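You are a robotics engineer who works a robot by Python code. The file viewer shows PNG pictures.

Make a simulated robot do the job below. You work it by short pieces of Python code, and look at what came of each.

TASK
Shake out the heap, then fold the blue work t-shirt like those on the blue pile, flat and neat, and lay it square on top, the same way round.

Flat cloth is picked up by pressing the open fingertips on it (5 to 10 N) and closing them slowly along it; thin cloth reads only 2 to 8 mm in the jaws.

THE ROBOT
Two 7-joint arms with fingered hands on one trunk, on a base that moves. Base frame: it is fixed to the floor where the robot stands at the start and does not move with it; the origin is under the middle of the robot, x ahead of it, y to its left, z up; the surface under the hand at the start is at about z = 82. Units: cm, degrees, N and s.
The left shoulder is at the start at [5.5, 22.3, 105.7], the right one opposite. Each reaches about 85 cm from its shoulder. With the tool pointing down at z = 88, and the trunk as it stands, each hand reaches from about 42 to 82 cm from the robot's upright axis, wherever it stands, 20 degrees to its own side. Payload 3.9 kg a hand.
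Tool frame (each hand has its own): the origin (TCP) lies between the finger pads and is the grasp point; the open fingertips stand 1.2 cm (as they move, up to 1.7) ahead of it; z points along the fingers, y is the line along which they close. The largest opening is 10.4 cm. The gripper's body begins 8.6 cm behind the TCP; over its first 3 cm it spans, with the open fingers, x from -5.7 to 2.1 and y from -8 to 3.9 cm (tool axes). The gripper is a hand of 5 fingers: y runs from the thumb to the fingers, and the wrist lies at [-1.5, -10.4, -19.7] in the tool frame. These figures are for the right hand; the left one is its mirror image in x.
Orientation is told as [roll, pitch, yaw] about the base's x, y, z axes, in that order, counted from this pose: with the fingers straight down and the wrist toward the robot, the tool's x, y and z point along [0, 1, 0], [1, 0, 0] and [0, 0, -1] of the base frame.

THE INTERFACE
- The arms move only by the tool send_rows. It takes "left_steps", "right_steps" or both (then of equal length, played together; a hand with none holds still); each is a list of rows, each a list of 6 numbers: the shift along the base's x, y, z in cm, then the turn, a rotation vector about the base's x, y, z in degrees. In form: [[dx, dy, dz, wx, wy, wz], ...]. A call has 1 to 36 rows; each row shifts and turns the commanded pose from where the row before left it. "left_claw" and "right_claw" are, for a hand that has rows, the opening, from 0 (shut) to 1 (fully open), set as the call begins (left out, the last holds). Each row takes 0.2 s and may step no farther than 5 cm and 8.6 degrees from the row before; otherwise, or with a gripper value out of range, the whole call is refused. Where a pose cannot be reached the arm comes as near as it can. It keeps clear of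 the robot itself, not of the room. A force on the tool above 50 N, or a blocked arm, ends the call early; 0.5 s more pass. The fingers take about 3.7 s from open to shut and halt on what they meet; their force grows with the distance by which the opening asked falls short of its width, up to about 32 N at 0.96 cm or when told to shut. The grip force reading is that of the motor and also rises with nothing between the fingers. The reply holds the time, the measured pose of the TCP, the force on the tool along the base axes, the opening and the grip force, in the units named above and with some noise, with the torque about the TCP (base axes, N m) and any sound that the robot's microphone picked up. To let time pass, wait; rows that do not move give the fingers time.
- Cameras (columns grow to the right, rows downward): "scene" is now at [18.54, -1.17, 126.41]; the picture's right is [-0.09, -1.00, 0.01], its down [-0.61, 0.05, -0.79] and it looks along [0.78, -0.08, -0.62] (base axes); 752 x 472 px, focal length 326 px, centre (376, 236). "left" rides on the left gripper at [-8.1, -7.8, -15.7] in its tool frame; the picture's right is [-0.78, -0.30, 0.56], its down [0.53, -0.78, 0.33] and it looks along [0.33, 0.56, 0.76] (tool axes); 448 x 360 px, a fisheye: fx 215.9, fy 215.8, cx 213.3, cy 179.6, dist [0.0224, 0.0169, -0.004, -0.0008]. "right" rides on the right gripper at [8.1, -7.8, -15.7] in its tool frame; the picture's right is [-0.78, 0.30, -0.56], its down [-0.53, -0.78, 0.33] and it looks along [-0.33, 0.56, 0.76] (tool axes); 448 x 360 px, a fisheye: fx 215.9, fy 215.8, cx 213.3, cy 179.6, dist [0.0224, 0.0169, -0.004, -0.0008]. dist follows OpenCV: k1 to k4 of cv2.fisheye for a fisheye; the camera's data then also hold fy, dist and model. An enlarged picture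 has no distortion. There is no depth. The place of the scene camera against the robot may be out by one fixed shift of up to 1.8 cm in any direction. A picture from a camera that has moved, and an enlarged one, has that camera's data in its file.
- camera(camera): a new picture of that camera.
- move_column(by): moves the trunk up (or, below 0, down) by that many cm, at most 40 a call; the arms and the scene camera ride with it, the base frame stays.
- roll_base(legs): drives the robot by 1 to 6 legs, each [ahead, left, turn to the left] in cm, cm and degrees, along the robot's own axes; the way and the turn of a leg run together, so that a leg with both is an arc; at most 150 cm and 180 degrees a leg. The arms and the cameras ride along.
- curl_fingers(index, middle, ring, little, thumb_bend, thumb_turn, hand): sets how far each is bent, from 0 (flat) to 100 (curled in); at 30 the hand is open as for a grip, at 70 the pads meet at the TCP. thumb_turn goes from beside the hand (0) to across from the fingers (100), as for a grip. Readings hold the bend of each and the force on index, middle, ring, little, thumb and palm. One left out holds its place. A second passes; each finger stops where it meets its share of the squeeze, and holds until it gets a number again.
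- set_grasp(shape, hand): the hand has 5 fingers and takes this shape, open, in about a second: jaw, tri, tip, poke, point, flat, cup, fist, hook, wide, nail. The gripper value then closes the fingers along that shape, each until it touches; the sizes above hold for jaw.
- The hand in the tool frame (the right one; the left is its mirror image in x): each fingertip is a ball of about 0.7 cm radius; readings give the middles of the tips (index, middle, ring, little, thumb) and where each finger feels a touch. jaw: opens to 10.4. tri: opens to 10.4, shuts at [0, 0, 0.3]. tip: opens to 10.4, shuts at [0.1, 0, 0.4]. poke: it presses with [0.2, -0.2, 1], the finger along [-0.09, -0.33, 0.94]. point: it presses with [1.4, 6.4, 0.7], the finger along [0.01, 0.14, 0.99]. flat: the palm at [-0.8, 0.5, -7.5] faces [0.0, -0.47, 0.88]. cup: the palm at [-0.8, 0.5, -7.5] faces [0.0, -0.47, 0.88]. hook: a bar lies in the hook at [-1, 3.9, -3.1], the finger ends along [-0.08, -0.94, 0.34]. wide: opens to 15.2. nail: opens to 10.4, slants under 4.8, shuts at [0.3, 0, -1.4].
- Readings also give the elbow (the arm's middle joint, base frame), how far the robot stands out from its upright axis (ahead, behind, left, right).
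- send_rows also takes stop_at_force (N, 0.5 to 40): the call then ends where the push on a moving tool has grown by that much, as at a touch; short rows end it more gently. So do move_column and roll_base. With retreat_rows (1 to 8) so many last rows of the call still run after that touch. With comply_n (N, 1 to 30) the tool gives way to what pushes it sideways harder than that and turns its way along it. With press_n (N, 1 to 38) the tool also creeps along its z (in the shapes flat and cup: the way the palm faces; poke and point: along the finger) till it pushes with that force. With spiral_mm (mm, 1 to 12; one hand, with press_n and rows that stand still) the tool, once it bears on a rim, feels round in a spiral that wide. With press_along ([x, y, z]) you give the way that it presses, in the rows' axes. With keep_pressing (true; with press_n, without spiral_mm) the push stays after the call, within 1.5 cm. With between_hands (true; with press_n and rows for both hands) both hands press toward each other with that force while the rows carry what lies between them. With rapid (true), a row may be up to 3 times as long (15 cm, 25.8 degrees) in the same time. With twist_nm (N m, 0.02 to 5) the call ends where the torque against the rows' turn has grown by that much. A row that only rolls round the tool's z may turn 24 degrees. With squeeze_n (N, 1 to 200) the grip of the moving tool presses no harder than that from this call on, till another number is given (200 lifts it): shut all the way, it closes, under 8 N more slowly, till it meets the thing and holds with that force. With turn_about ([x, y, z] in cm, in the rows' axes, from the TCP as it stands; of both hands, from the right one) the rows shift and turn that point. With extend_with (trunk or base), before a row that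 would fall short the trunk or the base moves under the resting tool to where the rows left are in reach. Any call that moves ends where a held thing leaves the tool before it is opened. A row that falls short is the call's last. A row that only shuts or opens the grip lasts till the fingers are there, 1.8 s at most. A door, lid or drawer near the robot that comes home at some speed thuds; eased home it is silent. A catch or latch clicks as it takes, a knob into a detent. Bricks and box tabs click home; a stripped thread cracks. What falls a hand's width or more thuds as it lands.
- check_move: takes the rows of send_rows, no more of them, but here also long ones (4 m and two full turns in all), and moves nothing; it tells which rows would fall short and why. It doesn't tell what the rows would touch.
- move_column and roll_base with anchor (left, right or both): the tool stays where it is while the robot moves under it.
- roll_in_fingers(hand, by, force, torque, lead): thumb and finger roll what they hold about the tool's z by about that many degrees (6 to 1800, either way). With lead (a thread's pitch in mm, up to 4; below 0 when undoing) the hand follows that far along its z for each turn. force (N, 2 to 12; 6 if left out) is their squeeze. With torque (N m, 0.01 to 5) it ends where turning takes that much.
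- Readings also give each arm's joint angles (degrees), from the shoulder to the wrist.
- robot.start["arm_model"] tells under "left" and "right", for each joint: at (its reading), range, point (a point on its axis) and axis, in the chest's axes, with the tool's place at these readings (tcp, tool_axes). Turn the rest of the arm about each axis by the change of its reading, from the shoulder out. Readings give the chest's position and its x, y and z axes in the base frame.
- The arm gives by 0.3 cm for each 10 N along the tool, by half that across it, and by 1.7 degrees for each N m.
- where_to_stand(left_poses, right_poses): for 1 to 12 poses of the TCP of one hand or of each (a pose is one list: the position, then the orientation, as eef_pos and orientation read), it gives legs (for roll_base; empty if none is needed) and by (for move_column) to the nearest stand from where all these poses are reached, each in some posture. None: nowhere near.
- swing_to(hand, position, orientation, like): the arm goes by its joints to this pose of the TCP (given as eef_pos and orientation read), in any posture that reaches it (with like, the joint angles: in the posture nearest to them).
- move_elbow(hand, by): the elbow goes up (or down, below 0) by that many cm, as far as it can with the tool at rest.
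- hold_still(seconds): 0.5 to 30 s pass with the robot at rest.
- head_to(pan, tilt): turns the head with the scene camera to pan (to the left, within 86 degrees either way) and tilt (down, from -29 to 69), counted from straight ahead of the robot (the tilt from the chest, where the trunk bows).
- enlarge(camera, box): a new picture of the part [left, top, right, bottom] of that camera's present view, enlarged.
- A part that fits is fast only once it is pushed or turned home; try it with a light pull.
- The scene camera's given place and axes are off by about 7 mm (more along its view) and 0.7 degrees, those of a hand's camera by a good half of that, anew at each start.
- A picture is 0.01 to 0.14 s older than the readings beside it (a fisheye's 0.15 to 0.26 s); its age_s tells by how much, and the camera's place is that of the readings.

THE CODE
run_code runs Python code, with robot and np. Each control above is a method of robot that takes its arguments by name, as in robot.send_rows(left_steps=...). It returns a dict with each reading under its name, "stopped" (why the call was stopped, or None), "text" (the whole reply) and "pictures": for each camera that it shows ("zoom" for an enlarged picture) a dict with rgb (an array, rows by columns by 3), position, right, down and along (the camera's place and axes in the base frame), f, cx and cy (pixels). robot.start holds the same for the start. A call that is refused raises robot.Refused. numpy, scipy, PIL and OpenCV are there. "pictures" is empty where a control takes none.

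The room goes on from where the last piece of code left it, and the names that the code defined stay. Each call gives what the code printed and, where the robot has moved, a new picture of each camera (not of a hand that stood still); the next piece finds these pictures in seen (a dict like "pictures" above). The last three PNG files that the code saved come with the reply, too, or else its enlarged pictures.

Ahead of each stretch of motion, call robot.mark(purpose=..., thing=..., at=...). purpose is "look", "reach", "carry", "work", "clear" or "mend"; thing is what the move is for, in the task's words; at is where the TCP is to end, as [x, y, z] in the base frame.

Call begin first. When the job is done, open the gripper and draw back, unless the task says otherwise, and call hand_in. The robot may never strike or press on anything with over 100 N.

Request:
begin()

```text
The code runs in /workdir/runs/start0.
clock: 0.0
left_eef_pos: [49.8, 15.08, 116.71]
left_orientation: [0.0, 0.1, 0.0]
left_wrist_force: [0.0, 0.0, 0.0]
left_torque: [0.0, 0.0, 0.0]
left_finger_gap: 10.36
left_finger_force: 0.0
left_shape: jaw
left_bend: [30.0, 30.0, 30.0, 30.0, 30.0, 97.0]
left_finger forces: [0.0, 0.0, 0.0, 0.0, 0.0, 0.0]
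left_fingertips: [[-0.61, 5.81, 0.3], [1.08, 5.88, 0.43], [2.84, 6.06, -0.04], [4.34, 5.69, -1.94], [-0.03, -5.92, 0.18]]
left_joint angles: [136.3, 37.3, -82.4, 93.8, 90.7, -97.7, 56.6]
left_elbow: [27.1, 40.6, 122.4]
right_eef_pos: [49.15, -35.23, 115.48]
right_orientation: [-0.1, 0.1, 0.0]
right_wrist_force: [0.0, 0.0, 0.0]
right_torque: [0.0, 0.0, 0.0]
right_finger_gap: 10.36
right_finger_force: 0.0
right_shape: jaw
right_bend: [30.0, 30.0, 30.0, 30.0, 30.0, 97.0]
right_finger forces: [0.0, 0.0, 0.1, 0.0, 0.1, 0.0]
right_fingertips: [[0.58, 5.81, 0.41], [-1.15, 5.86, 0.4], [-2.82, 5.92, -0.03], [-4.37, 5.73, -1.89], [-0.03, -5.76, 0.19]]
right_joint angles: [130.5, 61.0, -75.3, 92.2, -92.5, 99.9, -149.5]
right_elbow: [20.3, -50.0, 115.3]
trunk travel left (down, up): [-18.0, 21.1]
robot x, y, heading: [-0.06, -0.24, -0.0]
stands out: [57.0, 42.0, 48.0, 57.0]
chest position: [1.77, -0.09, 106.26]
chest axes: [[0.9871, 0.0001, -0.1601], [0.0, 1.0, 0.0008], [0.1601, -0.0008, 0.9871]]
head pan, tilt: [-5.4, 28.8]
at 0 s; pictures: scene, right, left
```

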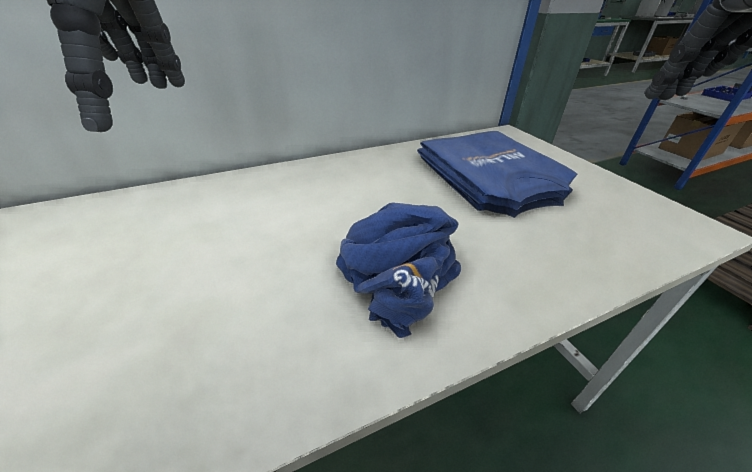

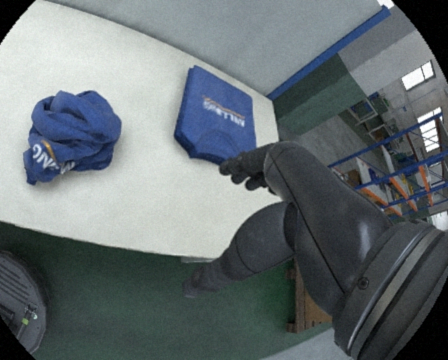

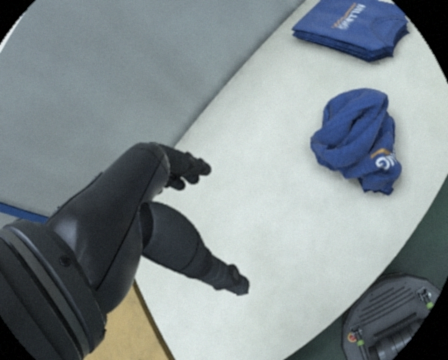

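```python
import numpy as np, json
from PIL import Image
print(robot.start.keys())
S=robot.start['pictures']['scene']
print({k:v for k,v in S.items() if k!='rgb'})
print(robot.start['arm_model'])
def ray(P,u,v):
    d=np.array(P['along'])+np.array(P['right'])*(u-P['cx'])/P['f']+np.array(P['down'])*(v-P['cy'])/P.get('fy',P['f'])
    return np.array(P['position']),d/np.linalg.norm(d)
def onz(P,u,v,z=82):
    o,d=ray(P,u,v); return o+d*(z-o[2])/d[2]
for n,p in dict(far_r=(509,125),near_r=(752,238),near1=(275,470),near2=(560,335),far_l=(0,208),heap=(400,270),p1=(418,152),p2=(478,210),p3=(565,205),p4=(500,135)).items():
    print(n,onz(S,*p).round(1))
r=robot.enlarge(camera='scene',box=[400,110,600,235]); Image.fromarray(r['pictures']['zoom']['rgb']).save('a.png')
r=robot.enlarge(camera='scene',box=[310,190,490,350]); Image.fromarray(r['pictures']['zoom']['rgb']).save('b.png')
r=robot.enlarge(camera='right',box=[160,55,280,175]); Image.fromarray(r['pictures']['zoom']['rgb']).save('c.png')
```

```text
dict_keys(['stopped', 'text', 'clock', 'left_eef_pos', 'left_orientation', 'left_wrist_force', 'left_torque', 'left_finger_gap', 'left_finger_force', 'left_shape', 'left_bend', 'left_finger forces', 'left_fingertips', 'left_joint angles', 'left_elbow', 'right_eef_pos', 'right_orientation', 'right_wrist_force', 'right_torque', 'right_finger_gap', 'right_finger_force', 'right_shape', 'right_bend', 'right_finger forces', 'right_fingertips', 'right_joint angles', 'right_elbow', 'trunk travel left (down, up)', 'robot x, y, heading', 'stands out', 'chest position', 'chest axes', 'head pan, tilt', 'pictures', 'arm_model'])
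{'position': array([ 18.54,  -1.17, 126.41]), 'right': array([-0.0928, -0.9956,  0.0142]), 'down': array([-0.6144,  0.046 , -0.7877]), 'along': array([ 0.7835, -0.0818, -0.6159]), 'f': 325.9, 'cx': 376.0, 'cy': 236.0, 'age_s': 0.049}
{'left': {'at': [136.32, 37.32, -82.4, 93.82, 90.69, -97.67, 56.59], 'range': [[-66.0, 170.0], [-23.0, 147.0], [-147.0, 147.0], [2.0, 144.0], [-164.0, 164.0], [-115.0, 115.0], [-172.0, 172.0]], 'point': [[3.82, 15.44, 0.03], [3.82, 22.39, 0.02], [9.21, 28.35, 5.68], [22.43, 40.69, 19.93], [26.29, 33.8, 25.87], [32.07, 16.8, 35.9], [36.04, 16.79, 32.09]], 'axis': [[-0.0001, -1.0, 0.0008], [-0.7243, 0.0007, 0.6895], [-0.5484, -0.6066, -0.5755], [0.7732, -0.1057, -0.6253], [-0.2813, 0.8266, -0.4875], [-0.5776, -0.5515, -0.6018], [-0.7219, 0.001, 0.692]], 'slides': [False, False, False, False, False, False, False], 'tcp': [45.54, 15.27, 18.1], 'tool_axes': [[0.0, 1.0, -0.0015], [0.9871, 0.0002, 0.1601], [0.1601, -0.0014, -0.9871]]}, 'right': {'at': [130.48, 61.04, -75.3, 92.19, -92.5, 99.9, -149.51], 'range': [[-66.0, 170.0], [-23.0, 147.0], [-147.0, 147.0], [2.0, 144.0], [-164.0, 164.0], [-115.0, 115.0], [-172.0, 172.0]], 'point': [[3.82, -15.27, 0.05], [3.82, -22.22, 0.06], [7.43, -30.82, 3.16], [16.82, -49.94, 11.89], [22.07, -46.79, 19.64], [31.61, -36.47, 34.66], [35.58, -36.49, 30.85]], 'axis': [[-0.0001, -1.0, 0.0008], [0.6504, -0.0007, -0.7596], [0.3677, -0.8748, 0.3156], [-0.7978, -0.1223, 0.5904], [0.4635, 0.5019, 0.7303], [-0.3505, 0.8608, -0.3691], [0.722, -0.0026, -0.6918]], 'slides': [False, False, False, False, False, False, False], 'tcp': [45.08, -35.04, 16.86], 'tool_axes': [[0.0006, 1.0, -0.0032], [0.9871, -0.0001, 0.1603], [0.1603, -0.0032, -0.9871]]}}
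far_r [142.6 -66.6  82. ]
near_r [ 68.  -91.6  82. ]
near1 [32.4  8.6 82. ]
near2 [ 47.1 -34.2  82. ]
far_l [92.7 82.4 82. ]
heap [ 63.9 -10.7  82. ]
p1 [119.  -25.2  82. ]
p2 [ 83.6 -33.3  82. ]
p3 [ 84.2 -56.5  82. ]
p4 [132.3 -58.7  82. ]
at 0 s; pictures: a.png, b.png, c.png
```

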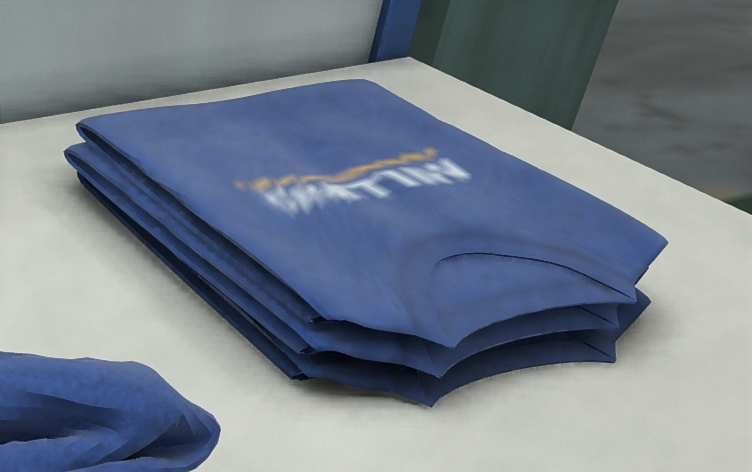

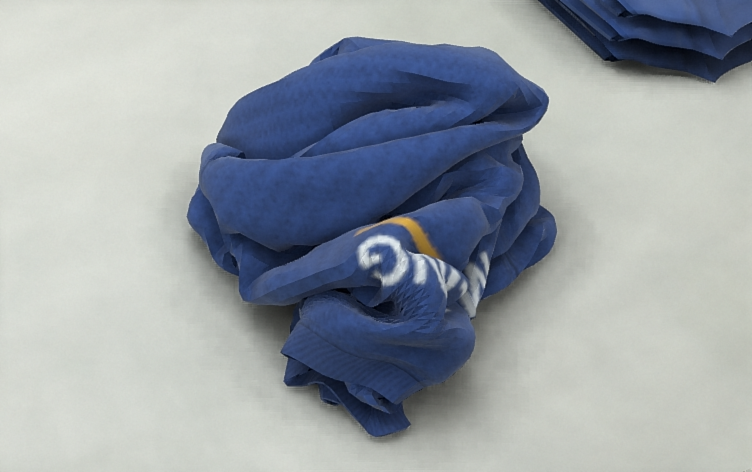

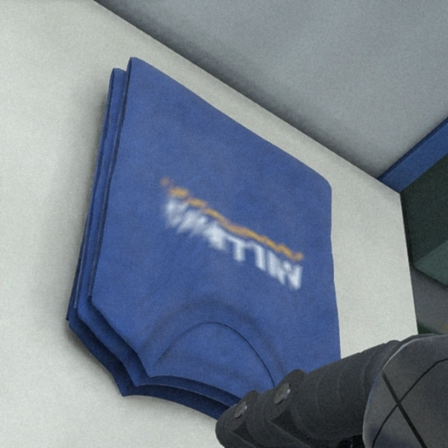

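```python
import cv2, time
from scipy.spatial.transform import Rotation as Rot
print({k:v for k,v in robot.start['pictures']['right'].items() if k!='rgb'})
def ray(P,u,v):
    x=(u-P['cx'])/P['f']; y=(v-P['cy'])/P.get('fy',P['f'])
    if P.get('dist') is not None and np.any(np.array(P['dist'])!=0):
        k=P['dist']; td=np.hypot(x,y); th=td
        for _ in range(20): th=td/(1+k[0]*th**2+k[1]*th**4+k[2]*th**6+k[3]*th**8)
        s=np.sin(th)/max(td,1e-9); d=np.array(P['along'])*np.cos(th)+np.array(P['right'])*x*s+np.array(P['down'])*y*s
    else:
        d=np.array(P['along'])+np.array(P['right'])*x+np.array(P['down'])*y
    return np.array(P['position']),d/np.linalg.norm(d)
def proj(P,X):
    X=np.asarray(X,float)-P['position']; x=X@P['right']; y=X@P['down']; z=X@P['along']
    if P.get('dist') is not None and np.any(np.array(P['dist'])!=0):
        k=P['dist']; r=np.hypot(x,y); th=np.arctan2(r,z); td=th*(1+k[0]*th**2+k[1]*th**4+k[2]*th**6+k[3]*th**8)
        u=x/np.maximum(r,1e-9)*td; v=y/np.maximum(r,1e-9)*td
        u=np.where(th<1.5,u,1e3)
    else:
        zz=np.where(z>1e-3,z,1e-6); u=x/zz; v=y/zz
    return np.stack([u*P['f']+P['cx'],v*P.get('fy',P['f'])+P['cy']],-1)
def tri(*obs):
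    A=np.zeros((3,3)); b=np.zeros(3); L=[]
    for P,u,v in obs:
        o,d=ray(P,u,v); M=np.eye(3)-np.outer(d,d); A+=M; b+=M@o; L.append((o,M))
    X=np.linalg.solve(A,b); return X,[round(float(np.linalg.norm(M@(X-o))),2) for o,M in L]
TH=np.radians(19.6)
def Rz(a): return np.array([[np.cos(a),-np.sin(a),0],[np.sin(a),np.cos(a),0],[0,0,1]])
RT=Rz(TH)
def T2B(p): return np.asarray(p,float)@RT.T
def B2T(p): return np.asarray(p,float)@RT
def ortho(P,a=(20,120),b=(-120,70),z=82,s=5,grid=10):
    aa=a[1]-np.arange(int((a[1]-a[0])*s))/s; bb=b[1]-np.arange(int((b[1]-b[0])*s))/s
    A,B=np.meshgrid(aa,bb,indexing='ij'); X=T2B(np.stack([A,B,np.full_like(A,z)],-1))
    uv=np.clip(proj(P,X),-1e4,1e4).astype(np.float32)
    im=cv2.remap(np.ascontiguousarray(P['rgb']),uv[...,0]-0.5,uv[...,1]-0.5,cv2.INTER_CUBIC)
    if grid:
        ov=im.copy()
        for g in range(int(np.ceil(a[0]/grid))*grid,int(a[1])+1,grid):
            y=int((a[1]-g)*s); cv2.line(ov,(0,y),(im.shape[1],y),(255,60,60),1); cv2.putText(im,str(g),(2,y-2),0,0.4,(255,0,0),1);cv2.putText(ov,str(g),(2,y-2),0,0.4,(255,0,0),1)
        for g in range(int(np.ceil(b[0]/grid))*grid,int(b[1])+1,grid):
            x=int((b[1]-g)*s); cv2.line(ov,(x,0),(x,im.shape[0]),(255,60,60),1); cv2.putText(im,str(g),(x+2,12),0,0.4,(255,0,0),1);cv2.putText(ov,str(g),(x+2,12),0,0.4,(255,0,0),1)
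        im=cv2.addWeighted(im,0.7,ov,0.3,0)
    return im
def save(im,n): Image.fromarray(im).save(n)
P0=robot.start['pictures']
save(ortho(P0['scene']),'a.png'); save(ortho(P0['right']),'b.png'); save(ortho(P0['left'],a=(-40,120),b=(-90,130),s=4),'c.png')
```

```text
{'position': array([ 41.45, -27.09, 131.1 ]), 'right': array([ 0.2973, -0.7748,  0.558 ]), 'down': array([-0.7767, -0.5361, -0.3305]), 'along': array([ 0.5553, -0.3352, -0.7612]), 'f': 215.9, 'cx': 213.3, 'cy': 179.6, 'fy': 215.8, 'dist': array([ 0.0224,  0.0169, -0.004 , -0.0008]), 'model': 'fisheye', 'age_s': 0.248}
at 0 s; pictures: a.png, b.png, c.png
```

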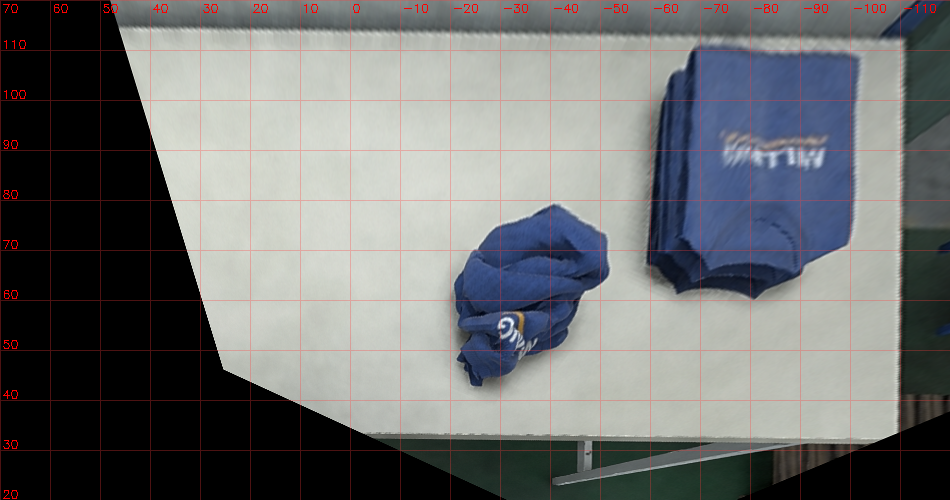

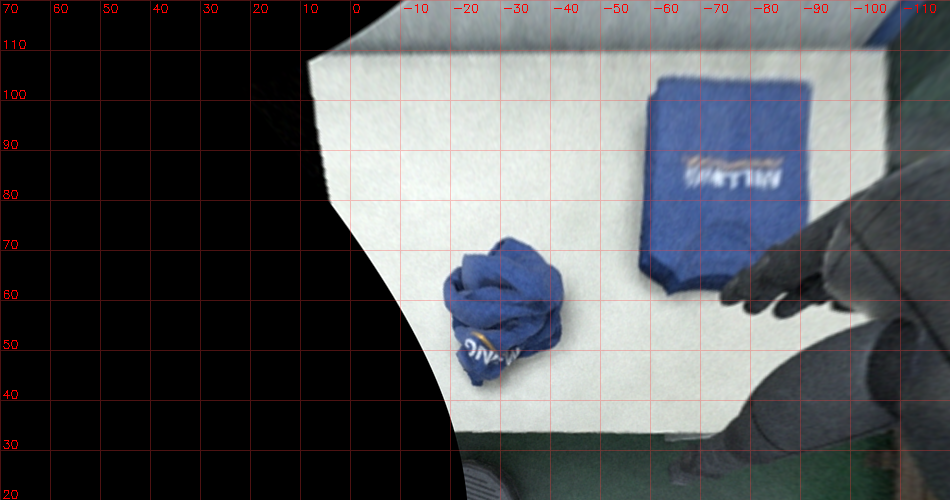

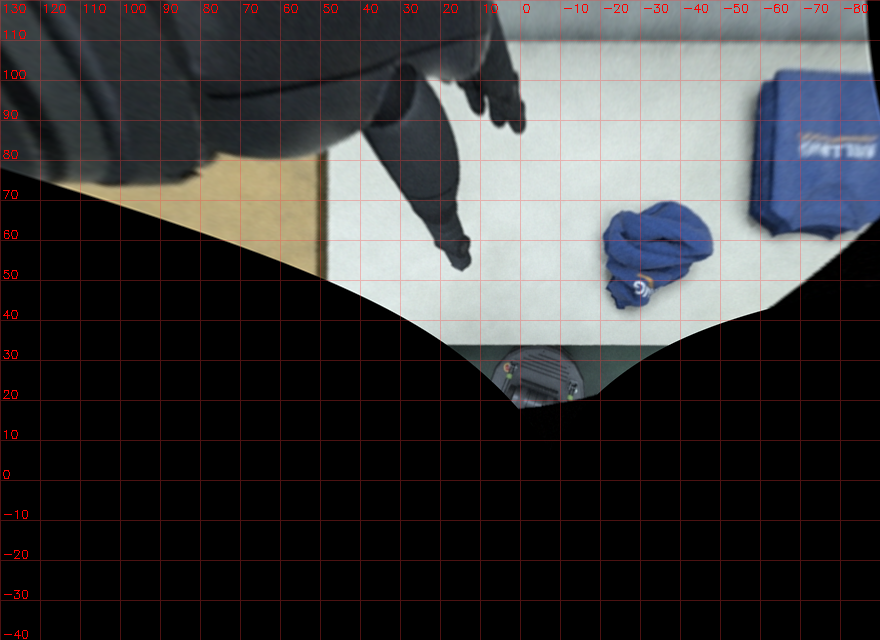

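```python
def zoom(cam,box,name=None):
    P=robot.enlarge(camera=cam,box=[int(x) for x in box])['pictures']['zoom']
    if name: save(P['rgb'],name)
    return P
Zs=zoom('scene',[400,110,600,235]); Zr=zoom('right',[160,55,280,175]); Zl=zoom('left',[285,0,415,90],'a.png')
print(Zs['rgb'].shape,Zr['rgb'].shape,Zl['rgb'].shape)
for n,s,r in [('farL',(77,124),(131,57)),('shL',(325,318),(88,300)),('colL',(450,347),(148,378)),('farR',(365,80),(330,183)),('botcol',(432,406),(124,396))]:
    X,e=tri((Zs,*s),(Zr,*r)); print(n,B2T(X).round(1),e)
Hs=zoom('scene',[345,260,465,345],'b.png')
Hl=zoom('left',[300,80,420,200],'c.png')
```

```text
(472, 752, 3) (448, 448, 3) (448, 448, 3)
farL [ 94.1 -58.2  89.2] [0.45, 0.45]
shL [ 63.3 -56.3  89.6] [0.04, 0.04]
colL [ 59.3 -62.7  88.3] [0.0, 0.0]
farR [ 90.3 -82.8  90.8] [0.05, 0.05]
botcol [ 59.4 -62.8  84.1] [0.15, 0.15]
at 0 s; pictures: a.png, b.png, c.png
```

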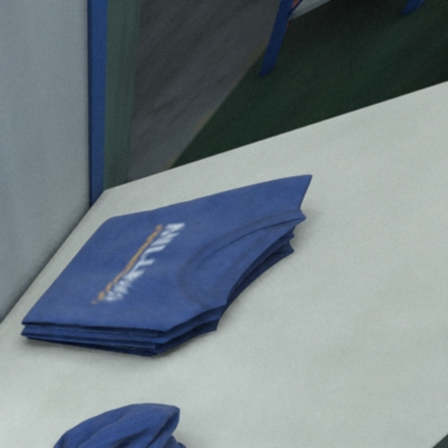

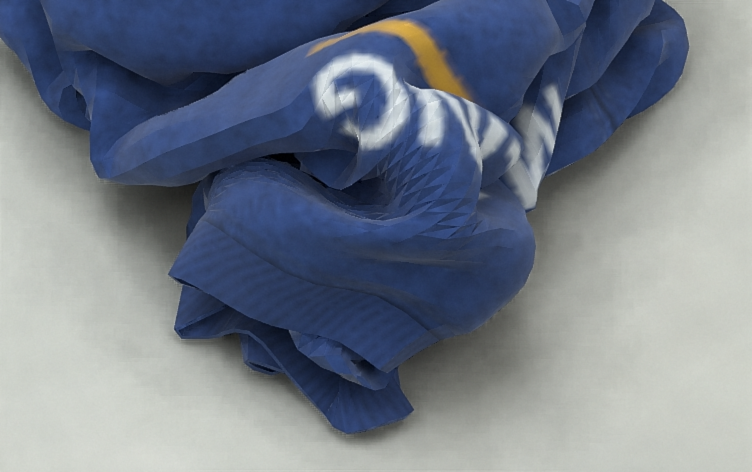

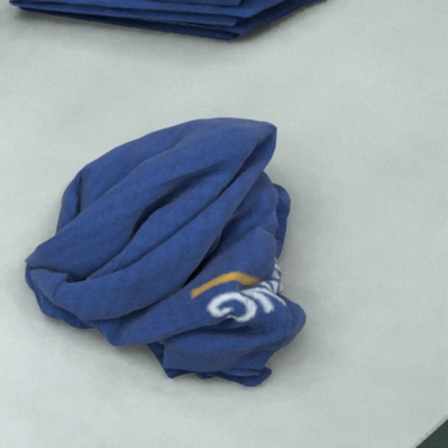

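```python
Hr=zoom('right',[10,120,85,195],'a.png')
save(ortho(Zs,a=(50,105),b=(-95,-45),z=88.5,s=10,grid=5),'b.png')
save(np.hstack([ortho(Zr,a=(50,105),b=(-95,-45),z=88.5,s=10,grid=5),ortho(Zl,a=(50,105),b=(-95,-45),z=88.5,s=10,grid=5)]),'c.png')
for n,s,r in [('tipR',(412,410),(270,372)),('cornerL',(170,275),(163,368))]:
    X,e=tri((Hs,*s),(Hl,*r)); print(n,B2T(X).round(1),e)
r=robot.check_move(right_steps=[[30,0,-30,0,0,0]]); print(r['text'])
r=robot.check_move(right_steps=[[0,0,50,0,0,0]]); print(r['text'])
r=robot.check_move(right_steps=[[50,10,-32,0,-30,0]]); print(r['text'])
print(robot.where_to_stand(right_poses=[[100,-20,83,0,0,0]])['text'])
```

```text
tipR [ 42.9 -26.1  82. ] [0.21, 0.21]
cornerL [ 48.6 -21.1  84.3] [0.05, 0.05]
right hand would fall short: row 1 (row 1: joint 7 at its end (1 is at the shoulder); short by 5.4 cm and 0.0 degrees; the last pose is in reach with the trunk moved by -5.0 cm; with extend_with the robot looks for a place from which the rows are in reach)
right fingertips at the last pose, as now bent (base frame): [[84.8, -34.5, 85.3], [84.9, -36.2, 85.2], [84.9, -37.9, 85.6], [84.7, -39.4, 87.5], [73.1, -35.1, 85.4]]
right hand would fall short: row 1 (row 1: joint 7 at its end (1 is at the shoulder); short by 30.8 cm and 0.0 degrees; no clear posture reaches the last pose from here; with extend_with the robot looks for a place from which the rows are in reach)
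right fingertips at the last pose, as now bent (base frame): [[54.8, -34.5, 165.3], [54.9, -36.2, 165.2], [54.9, -37.9, 165.6], [54.7, -39.4, 167.5], [43.1, -35.1, 165.4]]
right hand would fall short: row 1 (row 1: joint 7 at its end (1 is at the shoulder); short by 17.1 cm and 9.0 degrees; no clear posture reaches the last pose from here; it does with the base 10.0 cm ahead and 0.0 to the left and the trunk moved by -15.0; with extend_with the robot looks for a place from which the rows are in reach)
right fingertips at the last pose, as now bent (base frame): [[104.2, -24.5, 86.3], [104.3, -26.2, 86.2], [104.1, -27.9, 86.6], [103.0, -29.4, 88.1], [94.0, -25.1, 80.5]]
legs: [[30.0, 0.0, 0.0], [0.0, 0.0, 15.0]]
by: 0.0
at 0 s; pictures: scene, a.png, b.png, c.png
```

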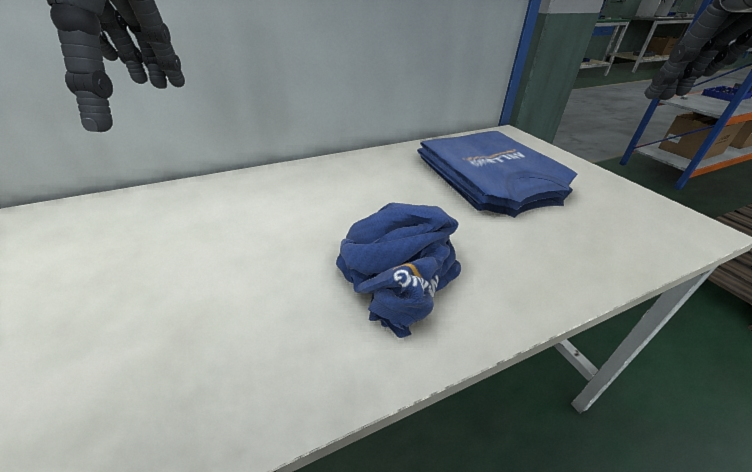

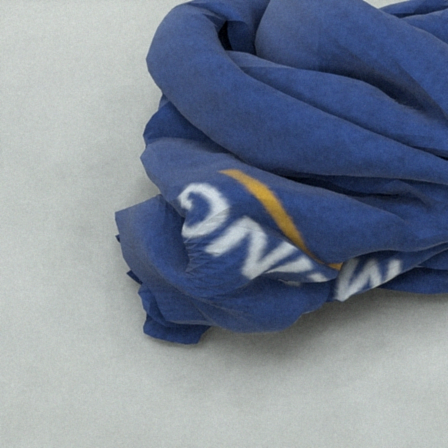

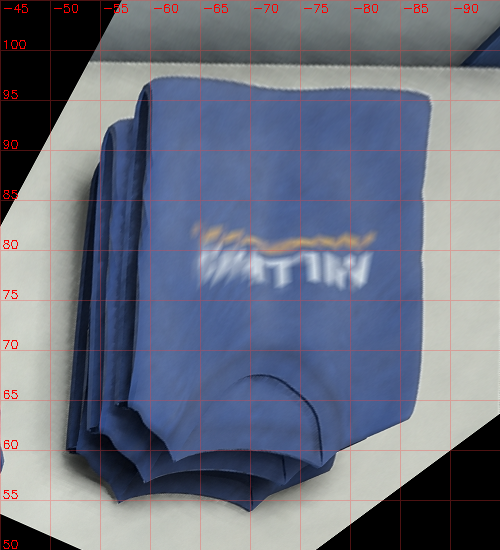

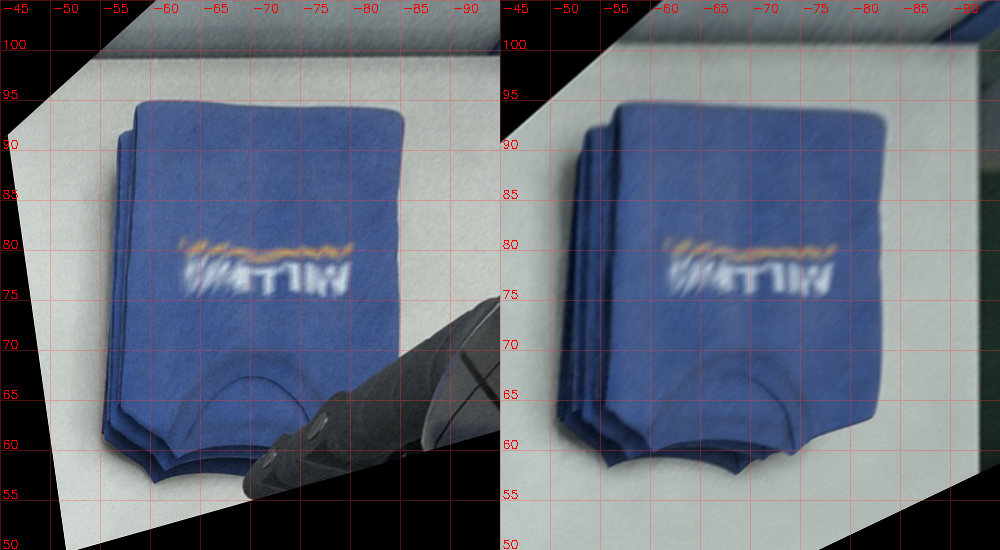

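```python
from scipy.optimize import least_squares
AM=robot.start['arm_model']
R0=np.array([[0,1,0],[1,0,0],[0,0,-1.]]).T
def ori2R(o): return Rot.from_euler('xyz',o,degrees=True).as_matrix()@R0
def R2ori(R): return Rot.from_matrix(R@R0.T).as_euler('xyz',degrees=True)
def fk(h,q,full=False):
    m=AM[h]; R=np.eye(3); t=np.zeros(3); pts=[]
    for i in range(7):
        p=np.array(m['point'][i]); a=np.array(m['axis'][i]); a=a/np.linalg.norm(a)
        pts.append(R@p+t)
        Ri=Rot.from_rotvec(a*np.radians(q[i]-m['at'][i])).as_matrix()
        t=R@(p-Ri@p)+t; R=R@Ri
    P=R@np.array(m['tcp'])+t; RR=R@np.array(m['tool_axes']).T
    return (P,RR,pts) if full else (P,RR)
def ik(h,p,R,q0,cp,cR,w=0.002):
    pc=cR.T@(np.array(p)-cp); Rc=cR.T@R; rg=np.array(AM[h]['range'],float); lo=rg[:,0]+3; hi=rg[:,1]-3
    q0=np.clip(q0,lo+.01,hi-.01)
    def f(q):
        P,RR=fk(h,q); return np.r_[P-pc,20*Rot.from_matrix(RR@Rc.T).as_rotvec(),w*(q-q0)]
    s=least_squares(f,q0,bounds=(lo,hi),max_nfev=40); return s.x,np.linalg.norm(s.fun[:6])
st=robot.start
cp=np.array(st['chest position']); cR=np.array(st['chest axes']).T
for h in ['left','right']:
    P,R,pts=fk(h,st[h+'_joint angles'],True); print(cp+cR@P,R2ori(cR@R),[ (cp+cR@x).round(0) for x in pts])
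t=time.time()
for h,sg in [('right',-1),('left',1)]:
  for p,o in [([51,sg*7,84],[0,0,0]),([51,sg*7,84],[0,0,sg*40]),([51,sg*7,84],[0,0,-sg*40]),([75,sg*30,83],[0,0,0]),([85,sg*30,83],[0,-20,0]),([40,sg*30,83],[0,0,0]),([55,sg*15,140],[0,-60,0]),([55,sg*15,145],[0,-90,0])]:
    q,e=ik(h,p,ori2R(o),np.array(st[h+'_joint angles']),cp,cR); print(h,p,o,q.round(0),round(e,2))
print(time.time()-t)
```

```text
[ 49.62057508  15.16700586 116.83114441] [-0.02725111  0.04690164  0.02935228] [array([  6.,  15., 106.]), array([  6.,  22., 106.]), array([ 12.,  28., 110.]), array([ 27.,  41., 122.]), array([ 32.,  34., 128.]), array([ 39.,  17., 137.]), array([ 42.,  17., 132.])]
[ 48.97025856 -35.10525322 115.67594541] [-0.16064711 -0.032558    0.02729393] [array([  6., -15., 106.]), array([  6., -22., 106.]), array([ 10., -31., 108.]), array([ 20., -50., 115.]), array([ 27., -47., 122.]), array([ 39., -37., 135.]), array([ 42., -37., 131.])]
right [51, -7, 84] [0, 0, 0] [ 100.   32.  -95.  114. -128.   82.  -94.] 0.01
right [51, -7, 84] [0, 0, -40] [  96.   19.  -90.  104. -125.  109.  -61.] 0.0
right [51, -7, 84] [0, 0, 40] [  93.   41.  -86.  111. -114.   60. -146.] 0.0
right [75, -30, 83] [0, 0, 0] [  94.   30.  -85.   45. -106.   53. -162.] 0.0
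right [85, -30, 83] [0, -20, 0] [  93.   17. -100.   20.  -91.   22. -169.] 1.15
right [40, -30, 83] [0, 0, 0] [ 101.   85.  -99.  139. -128.   65. -117.] 0.0
right [55, -15, 140] [0, -60, 0] [ 137.   37.  -71.   97. -137.   77. -122.] 0.0
right [55, -15, 145] [0, -90, 0] [ 167.   36. -118.  103. -161.   59.  -77.] 1.47
left [51, 7, 84] [0, 0, 0] [103.  32. -98. 114.  53. -80.  88.] 0.0
left [51, 7, 84] [0, 0, 40] [ 106.   19. -101.  104.   63. -101.  124.] 0.0
left [51, 7, 84] [0, 0, -40] [101.  41. -96. 111.  68. -54.  37.] 0.0
left [75, 30, 83] [0, 0, 0] [ 97.  30. -92.  45.  80. -51.  19.] 0.0
left [85, 30, 83] [0, -20, 0] [ 91.  12. -72.   8.  80. -26.  -9.] 0.74
left [40, 30, 83] [0, 0, 0] [ 109.   85. -107.  139.   52.  -65.   63.] 0.0
left [55, 15, 140] [0, -60, 0] [144.  38. -80.  97.  46. -73.  62.] 0.0
left [55, 15, 145] [0, -90, 0] [134.  41. -78. 104.   6. -64.  78.] 0.0
0.8171048164367676
at 0 s; pictures: none, as the robot has not moved
```

```python
ST=dict(robot.start)
def upd(r):
    for k,v in r.items():
        if k not in('pictures','text'): ST[k]=v
    if r.get('stopped'): print('STOPPED:',r['stopped'])
    return r
def pos(h): return B2T(ST[h+'_eef_pos'])
def RR(h): return RT.T@ori2R(ST[h+'_orientation'])
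def show(hs=('left','right')):
    for h in hs:
        print(h,'T',pos(h).round(1),'ori',R2ori(RR(h)).round(0),'gap',ST[h+'_finger_gap'],'grip',ST[h+'_finger_force'],'F',ST[h+'_wrist_force'],'ff',ST[h+'_finger forces'],'q',np.round(ST[h+'_joint angles']).astype(int).tolist())
    b=ST['robot x, y, heading']; print('base T',B2T([b[0],b[1],0])[:2].round(1),round(b[2]-19.6,1),'chest',B2T(ST['chest position']).round(1),'bow',round(np.degrees(np.arcsin(-ST['chest axes'][0][2])),1),'trunk',ST['trunk travel left (down, up)'],'out',ST['stands out'],'t',ST['clock'])
def mark(p,thing,at): robot.mark(purpose=p,thing=thing,at=[round(float(x),1) for x in T2B(at)])
mark('reach','blue work t-shirt (heap)',[46,-24,84])
upd(robot.roll_base(legs=[[0,0,19.6]]))
upd(robot.head_to(pan=-10,tilt=42))
show()
```

```text
left T [ 49.7  15.6 116.7] ori [0. 0. 1.] gap 10.36 grip 0.0 F [0.3, -0.2, -0.2] ff [0.0, 0.0, 0.0, 0.0, 0.0, 0.0] q [136, 37, -82, 94, 91, -98, 56]
right T [ 49.5 -34.7 115.5] ori [0. 0. 0.] gap 10.36 grip 0.0 F [-0.3, 0.0, 0.0] ff [0.1, 0.1, 0.1, 0.0, 0.1, 0.0] q [130, 61, -75, 92, -92, 100, -150]
base T [-0.4  0.3] 0.5 chest [ 1.800e+00 -1.000e-01  1.063e+02] bow 9.2 trunk [-18.0, 21.1] out [58.0, 42.0, 48.0, 57.0] t 2.8
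at 3 s; pictures: scene, right, left
```

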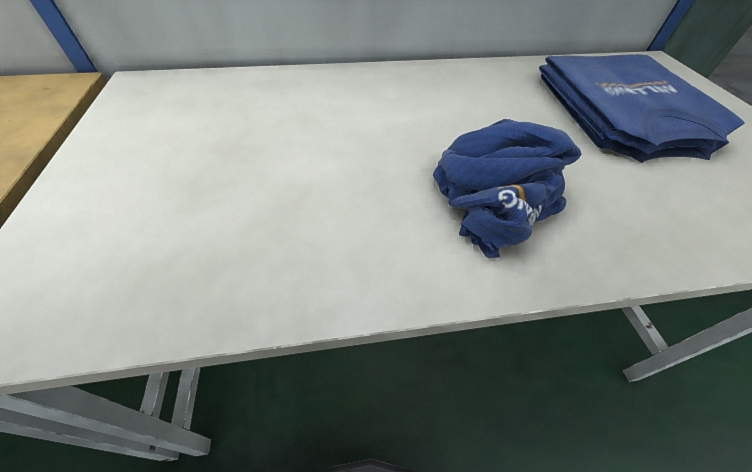

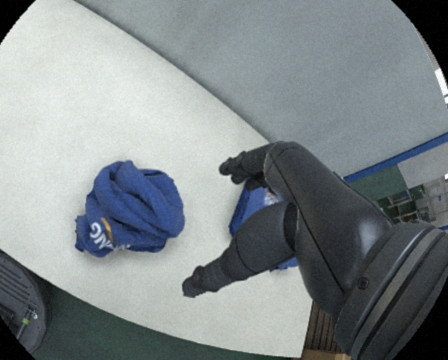

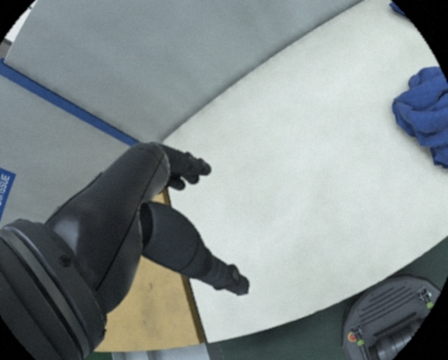

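```python
np.set_printoptions(suppress=True,precision=2)
P1=dict(seen)
save(ortho(seen['scene']),'a.png')
Hs2=zoom('scene',[440,185,560,265],'b.png')
Hr2=zoom('right',[62,195,137,270],'c.png')
print(B2T(seen['scene']['position']),B2T(seen['right']['position']))
```

```text
[ 16.98  -1.75 124.12] [ 41.69 -26.7  131.11]
at 3 s; pictures: a.png, b.png, c.png
```

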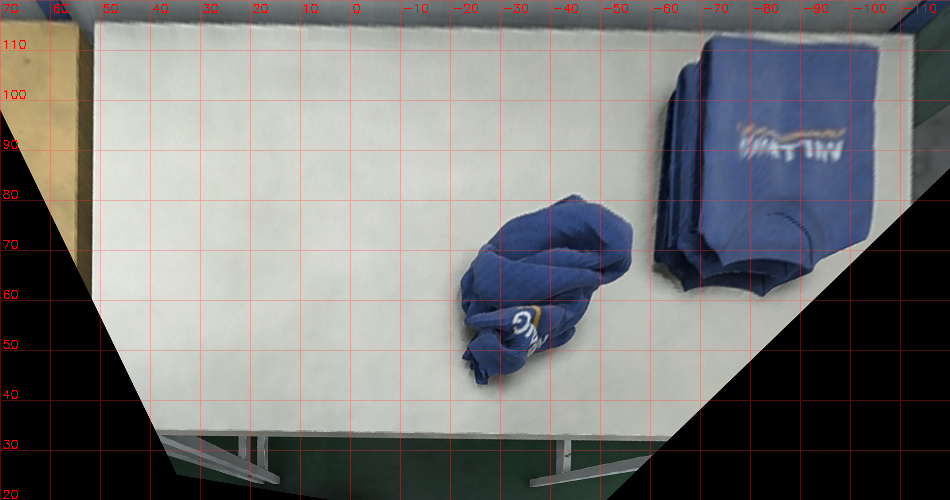

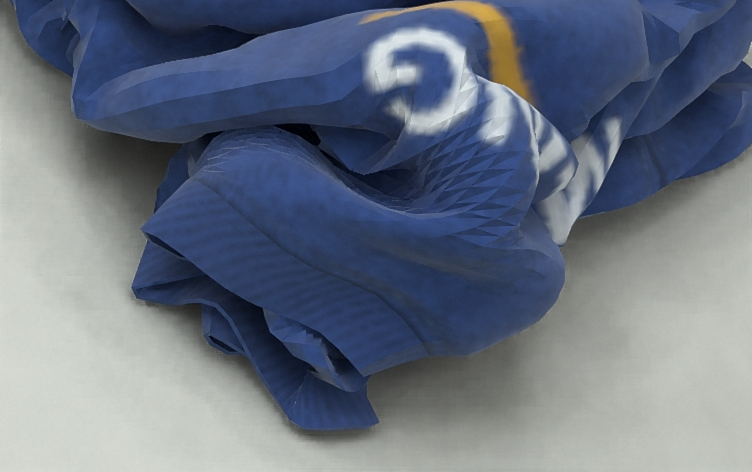

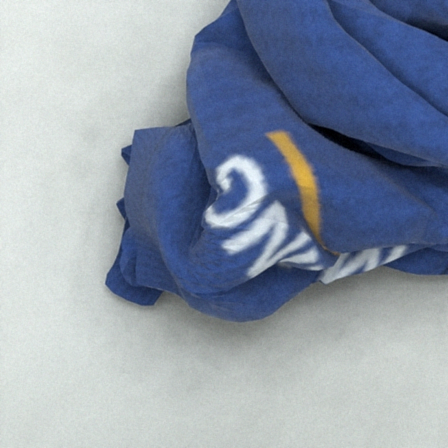

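```python
for n,s,r in [('topL',(141,230),(135,130)),('tip1',(300,429),(106,285)),('tip2',(379,423),(152,305)),('topR',(362,377),(137,285)),('lowL',(133,295),(122,150))]:
    X,e=tri((Hs2,*s),(Hr2,*r)); print(n,B2T(X).round(1),e)
X,e=tri((Hr,115,212),(Hr2,135,130),(Hl,163,368)); print(B2T(X),e)
X,e=tri((Hr,147,333),(Hr2,106,285)); print(B2T(X),e)
A1=zoom('scene',[60,40,180,115],'a.png'); A2=zoom('left',[120,100,200,180],'b.png'); A3=zoom('left',[170,300,230,360],'c.png')
```

```text
topL [ 48.7 -21.9  84.7] [0.02, 0.02]
tip1 [ 43.  -24.7  82.8] [0.15, 0.15]
tip2 [ 42.9 -26.7  82.9] [0.25, 0.25]
topR [ 43.2 -25.8  84.6] [0.27, 0.27]
lowL [ 48.  -21.8  82.8] [0.07, 0.07]
[ 48.85 -21.51  83.16] [0.12, 0.21, 0.16]
[ 43.04 -24.52  82.27] [0.07, 0.07]
at 3 s; pictures: a.png, b.png, c.png
```

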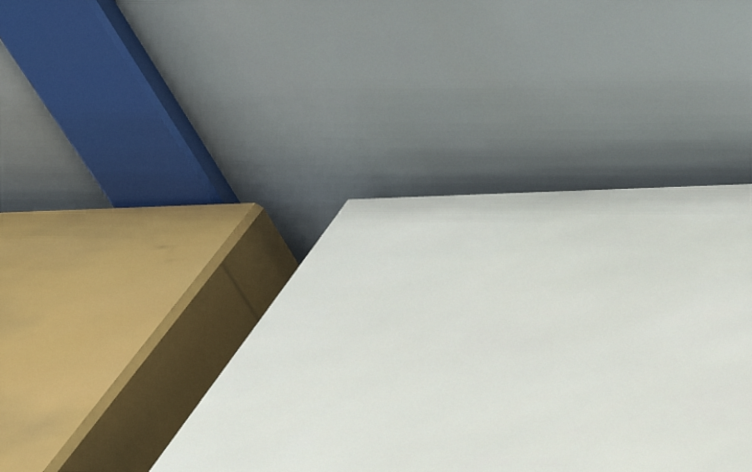

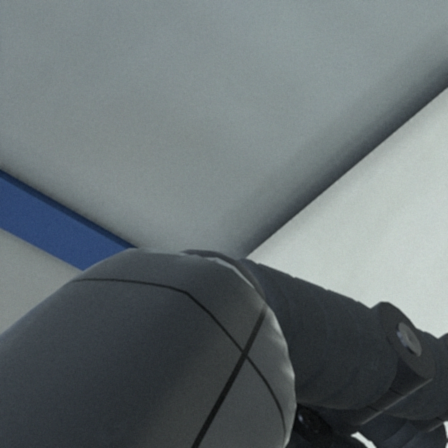

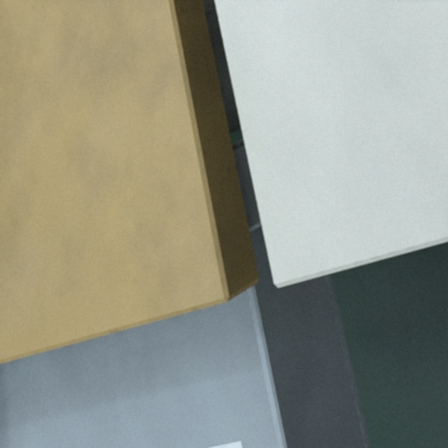

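```python
from scipy.spatial.transform import Slerp
from scipy.interpolate import PchipInterpolator
def chestT():
    return B2T(ST['chest position']), RT.T@np.array(ST['chest axes']).T
def asR(o): 
    o=np.asarray(o,float); return o if o.shape==(3,3) else ori2R(o)
def path(h,wps,ns,start=None):
    """wps: [(pos,ori)] in table frame; ns: rows per leg; smooth through the waypoints"""
    p0,R0_=(pos(h),RR(h)) if start is None else start
    Ps=[p0]+[np.array(w[0],float) for w in wps]; Rs=[R0_]
    for w in wps: Rs.append(Rs[-1] if w[1] is None else asR(w[1]))
    t=np.r_[0,np.cumsum(ns)]; tt=np.arange(t[-1]+1)
    Pp=PchipInterpolator(t,np.array(Ps))(tt) if len(t)>2 else np.array(Ps[0])+np.outer(tt/t[-1],Ps[1]-Ps[0])
    return Pp,Slerp(t,Rot.from_matrix(Rs))(tt)
def torows(Pp,Rr):
    return [list(map(float,np.r_[T2B(Pp[i+1]-Pp[i]),T2B((Rr[i+1]*Rr[i].inv()).as_rotvec(degrees=True))].round(3))) for i in range(len(Pp)-1)]
def rows(h,wps,ns,start=None): return torows(*path(h,wps,ns,start))
def lim(rw): 
    a=np.array(rw); return round(np.linalg.norm(a[:,:3],axis=1).max(),1),round(np.linalg.norm(a[:,3:],axis=1).max(),1),len(rw)
def chk(**k):
    for n,v in k.items(): print(n,lim(v))
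    print(robot.check_move(**k)['text'])
def send(**k): return upd(robot.send_rows(**k))
def ikT(h,p,o,q0=None,dz=0,db=(0,0)):
    c,R=chestT(); return ik(h,p,asR(o),np.array(ST[h+'_joint angles']) if q0 is None else q0,c+[db[0],db[1],dz],R)
for h in ['left','right']:
    for o in ([0,0,-54],[0,0,-35],[0,0,-20]):
        q,e=ikT(h,[46.5,-24.3,83.5],o); print(h,o,q.round(0),round(e,2))
chk(right_steps=rows('right',[([46.5,-24.3,92],[0,0,-45]),([46.5,-24.3,83.5],None)],[8,4]))
chk(left_steps=rows('left',[([46.5,-24.3,92],[0,0,-54]),([46.5,-24.3,83.5],None)],[14,4]))
```

```text
left [0, 0, -54] [100. -10. -96.  76.  70. -54.  40.] 0.0
left [0, 0, -35] [103. -14. -98.  77.  62. -63.  65.] 0.0
left [0, 0, -20] [ 104.  -18. -100.   75.   61.  -71.   81.] 0.0
right [0, 0, -54] [  95.   49.  -90.  122. -124.  111.  -57.] 0.0
right [0, 0, -35] [  95.   55.  -90.  127. -130.   99.  -75.] 0.0
right [0, 0, -20] [  95.   61.  -91.  130. -131.   88.  -89.] 0.0
right_steps (np.float64(4.1), np.float64(5.7), 12)
every row is in reach
right fingertips at the last pose, as now bent (base frame): [[57.3, -9.2, 83.4], [56.7, -10.8, 83.3], [55.9, -12.3, 83.7], [55.1, -13.6, 85.6], [46.5, -4.7, 83.5]]
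left_steps (np.float64(5.2), np.float64(3.9), 18)
every row is in reach
left fingertips at the last pose, as now bent (base frame): [[56.2, -11.0, 83.3], [57.3, -9.7, 83.2], [58.3, -8.3, 83.6], [58.9, -6.9, 85.5], [46.9, -3.9, 83.4]]
at 3 s; pictures: scene
```

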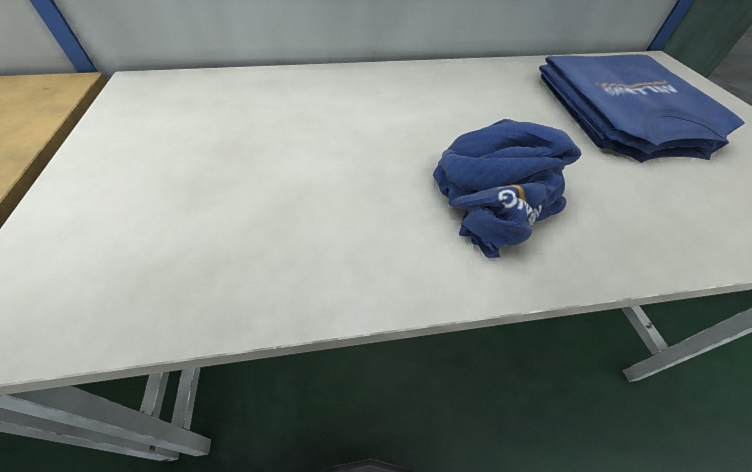

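```python
mark('reach','blue work t-shirt (collar)',[47,-23.3,83.5])
r=send(right_steps=rows('right',[([46.5,-24,97],[0,0,-38]),([46.8,-23.2,88.5],[0,0,-48])],[6,4]),right_claw=0.6)
show(['right']); print(ST['right_fingertips'])
Z=zoom('right',[130,130,310,330],'a.png'); Z=zoom('scene',[410,160,590,280],'b.png')
```

```text
right T [ 46.7 -23.1  88.6] ori [ -0.   0. -48.] gap 6.44 grip 0.0 F [0.1, 0.0, 0.2] ff [0.0, 0.1, 0.0, 0.0, 0.1, 0.0] q [114, 48, -102, 124, -113, 104, -59]
base T [-0.4  0.3] 0.5 chest [  1.8  -0.  106.3] bow 9.2 trunk [-18.0, 21.1] out [58.0, 42.0, 48.0, 52.0] t 5.8
[[0.56, 3.77, 0.41], [-1.17, 3.72, 0.43], [-2.68, 3.93, 0.05], [-4.29, 4.04, -1.29], [0.02, -3.87, 0.31]]
at 6 s; pictures: scene, right, a.png, b.png
```

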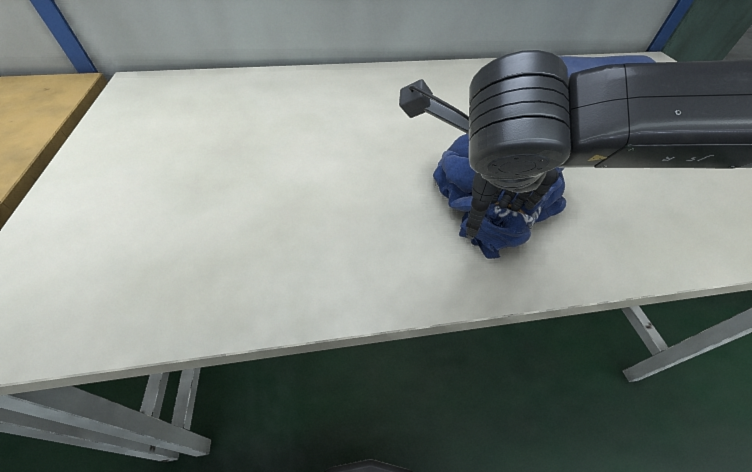

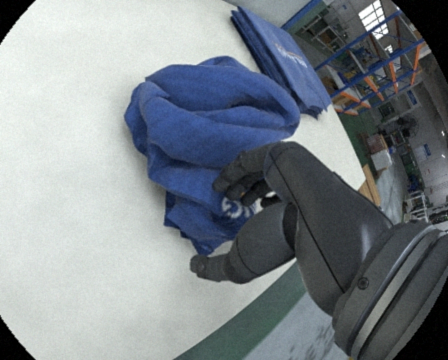

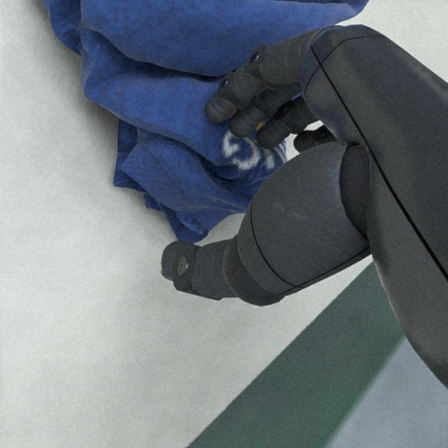

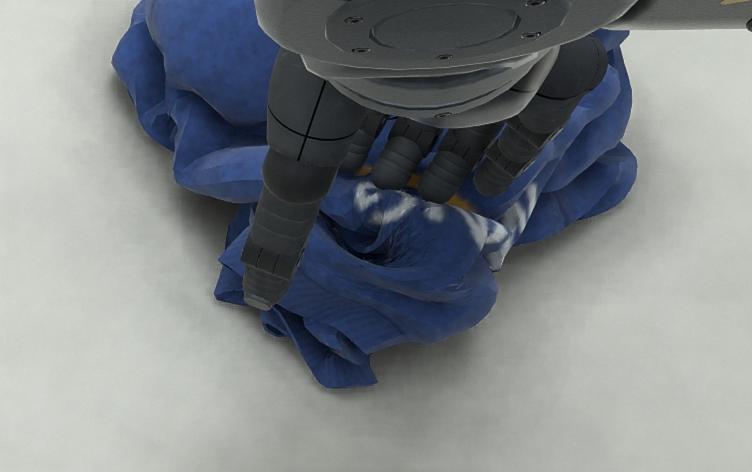

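```python
def tips(h): return np.array(ST[h+'_eef_pos'])+np.array(ST[h+'_fingertips'])@ori2R(ST[h+'_orientation']).T
print(proj(Z,tips('right')).round(0), Z['f'])
CAL=[(Z,tips('right'),[(352,158),(392,172),(436,188),(492,183),(260,298)])]
r=send(right_steps=rows('right',[([45.4,-21.8,87.3],None),([45.5,-21.9,85.5],None),([45.8,-22.2,82.3],None)],[2,2,5]),right_claw=0.52,stop_at_force=4)
show(['right']); print(B2T(tips('right')))
Z=zoom('right',[130,130,310,330],'a.png'); Z=zoom('scene',[410,180,590,300],'b.png')
```

```text
[[319. 168.]
 [358. 189.]
 [400. 197.]
 [453. 191.]
 [239. 287.]] 1282.0
STOPPED: stopped in row 6 (right hand): the force on the tool changed by as much as was asked; the commanded pose now lies on the row's line, as far along as the tool got
right T [ 45.6 -21.9  85.1] ori [ -0.  -0. -48.] gap 5.4 grip 0.0 F [0.0, -0.3, 2.5] ff [0.1, 0.0, 0.0, 0.0, 0.0, 0.0] q [114, 45, -109, 126, -115, 101, -52]
base T [-0.4  0.3] 0.5 chest [  1.9   0.  106. ] bow 9.4 trunk [-17.8, 21.3] out [58.0, 42.0, 48.0, 51.0] t 8.6
[[ 48.3  -24.05  84.72]
 [ 47.08 -25.24  84.64]
 [ 46.01 -26.3   85.15]
 [ 44.85 -27.44  86.31]
 [ 43.17 -19.22  84.7 ]]
at 9 s; pictures: scene, right, a.png, b.png
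```

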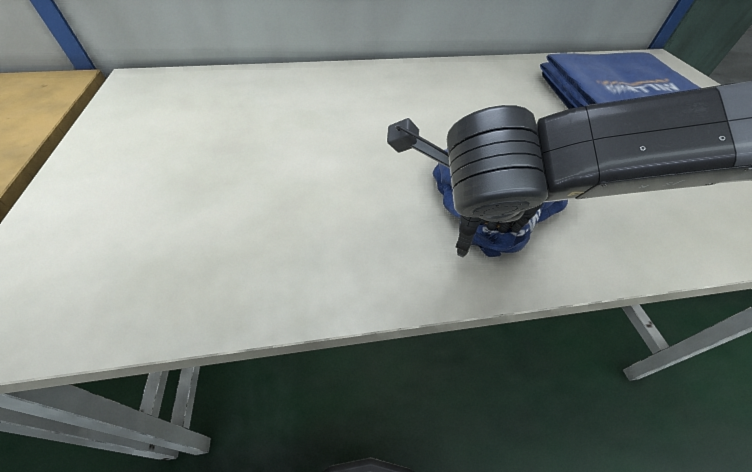

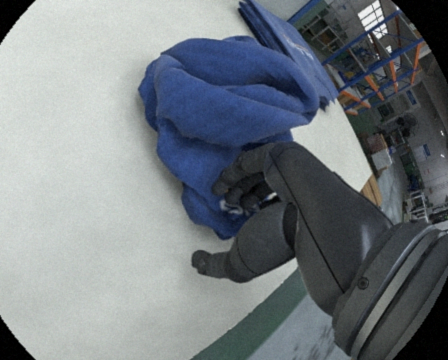

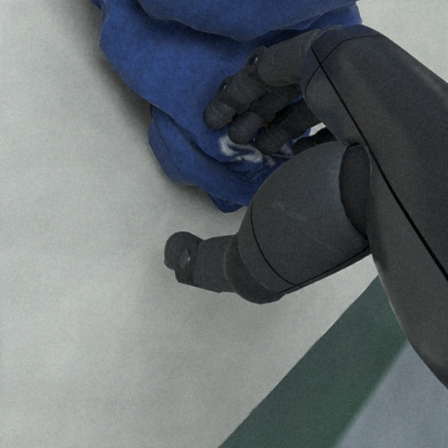

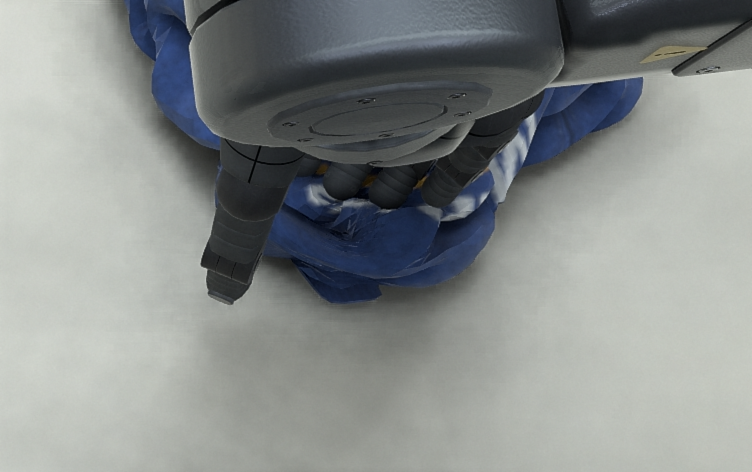

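```python
Z0=[0,0,0,0,0,0]
r=send(right_steps=[Z0]*4,press_n=6); show(['right'])
r=send(right_steps=[Z0]*11,right_claw=0,press_n=6)
show(['right']); print(B2T(tips('right')))
Z=zoom('right',[130,130,310,330],'a.png'); Z=zoom('scene',[410,180,590,300],'b.png')
```

```text
right T [ 45.6 -21.9  84.9] ori [ -0.  -0. -48.] gap 5.4 grip 0.0 F [0.0, 0.0, 4.1] ff [0.1, 0.1, 0.1, 0.0, 0.1, 0.0] q [114, 45, -109, 126, -115, 101, -52]
base T [-0.4  0.3] 0.5 chest [  1.9   0.  106. ] bow 9.4 trunk [-17.8, 21.3] out [57.0, 42.0, 48.0, 51.0] t 10.0
right T [ 45.7 -21.9  84.5] ori [ -0.  -0. -48.] gap 0.0 grip 32.2 F [0.1, 1.2, 6.4] ff [0.0, 0.0, 0.0, 0.0, 0.0, 0.0] q [114, 45, -109, 126, -116, 100, -52]
base T [-0.4  0.3] 0.5 chest [  1.8   0.  106. ] bow 9.4 trunk [-17.8, 21.3] out [57.0, 42.0, 48.0, 51.0] t 15.2
[[ 45.9  -21.33  84.26]
 [ 44.76 -22.87  84.24]
 [ 43.57 -23.75  84.49]
 [ 42.57 -24.91  85.74]
 [ 45.58 -22.26  84.46]]
at 16 s; pictures: scene, right, a.png, b.png
```

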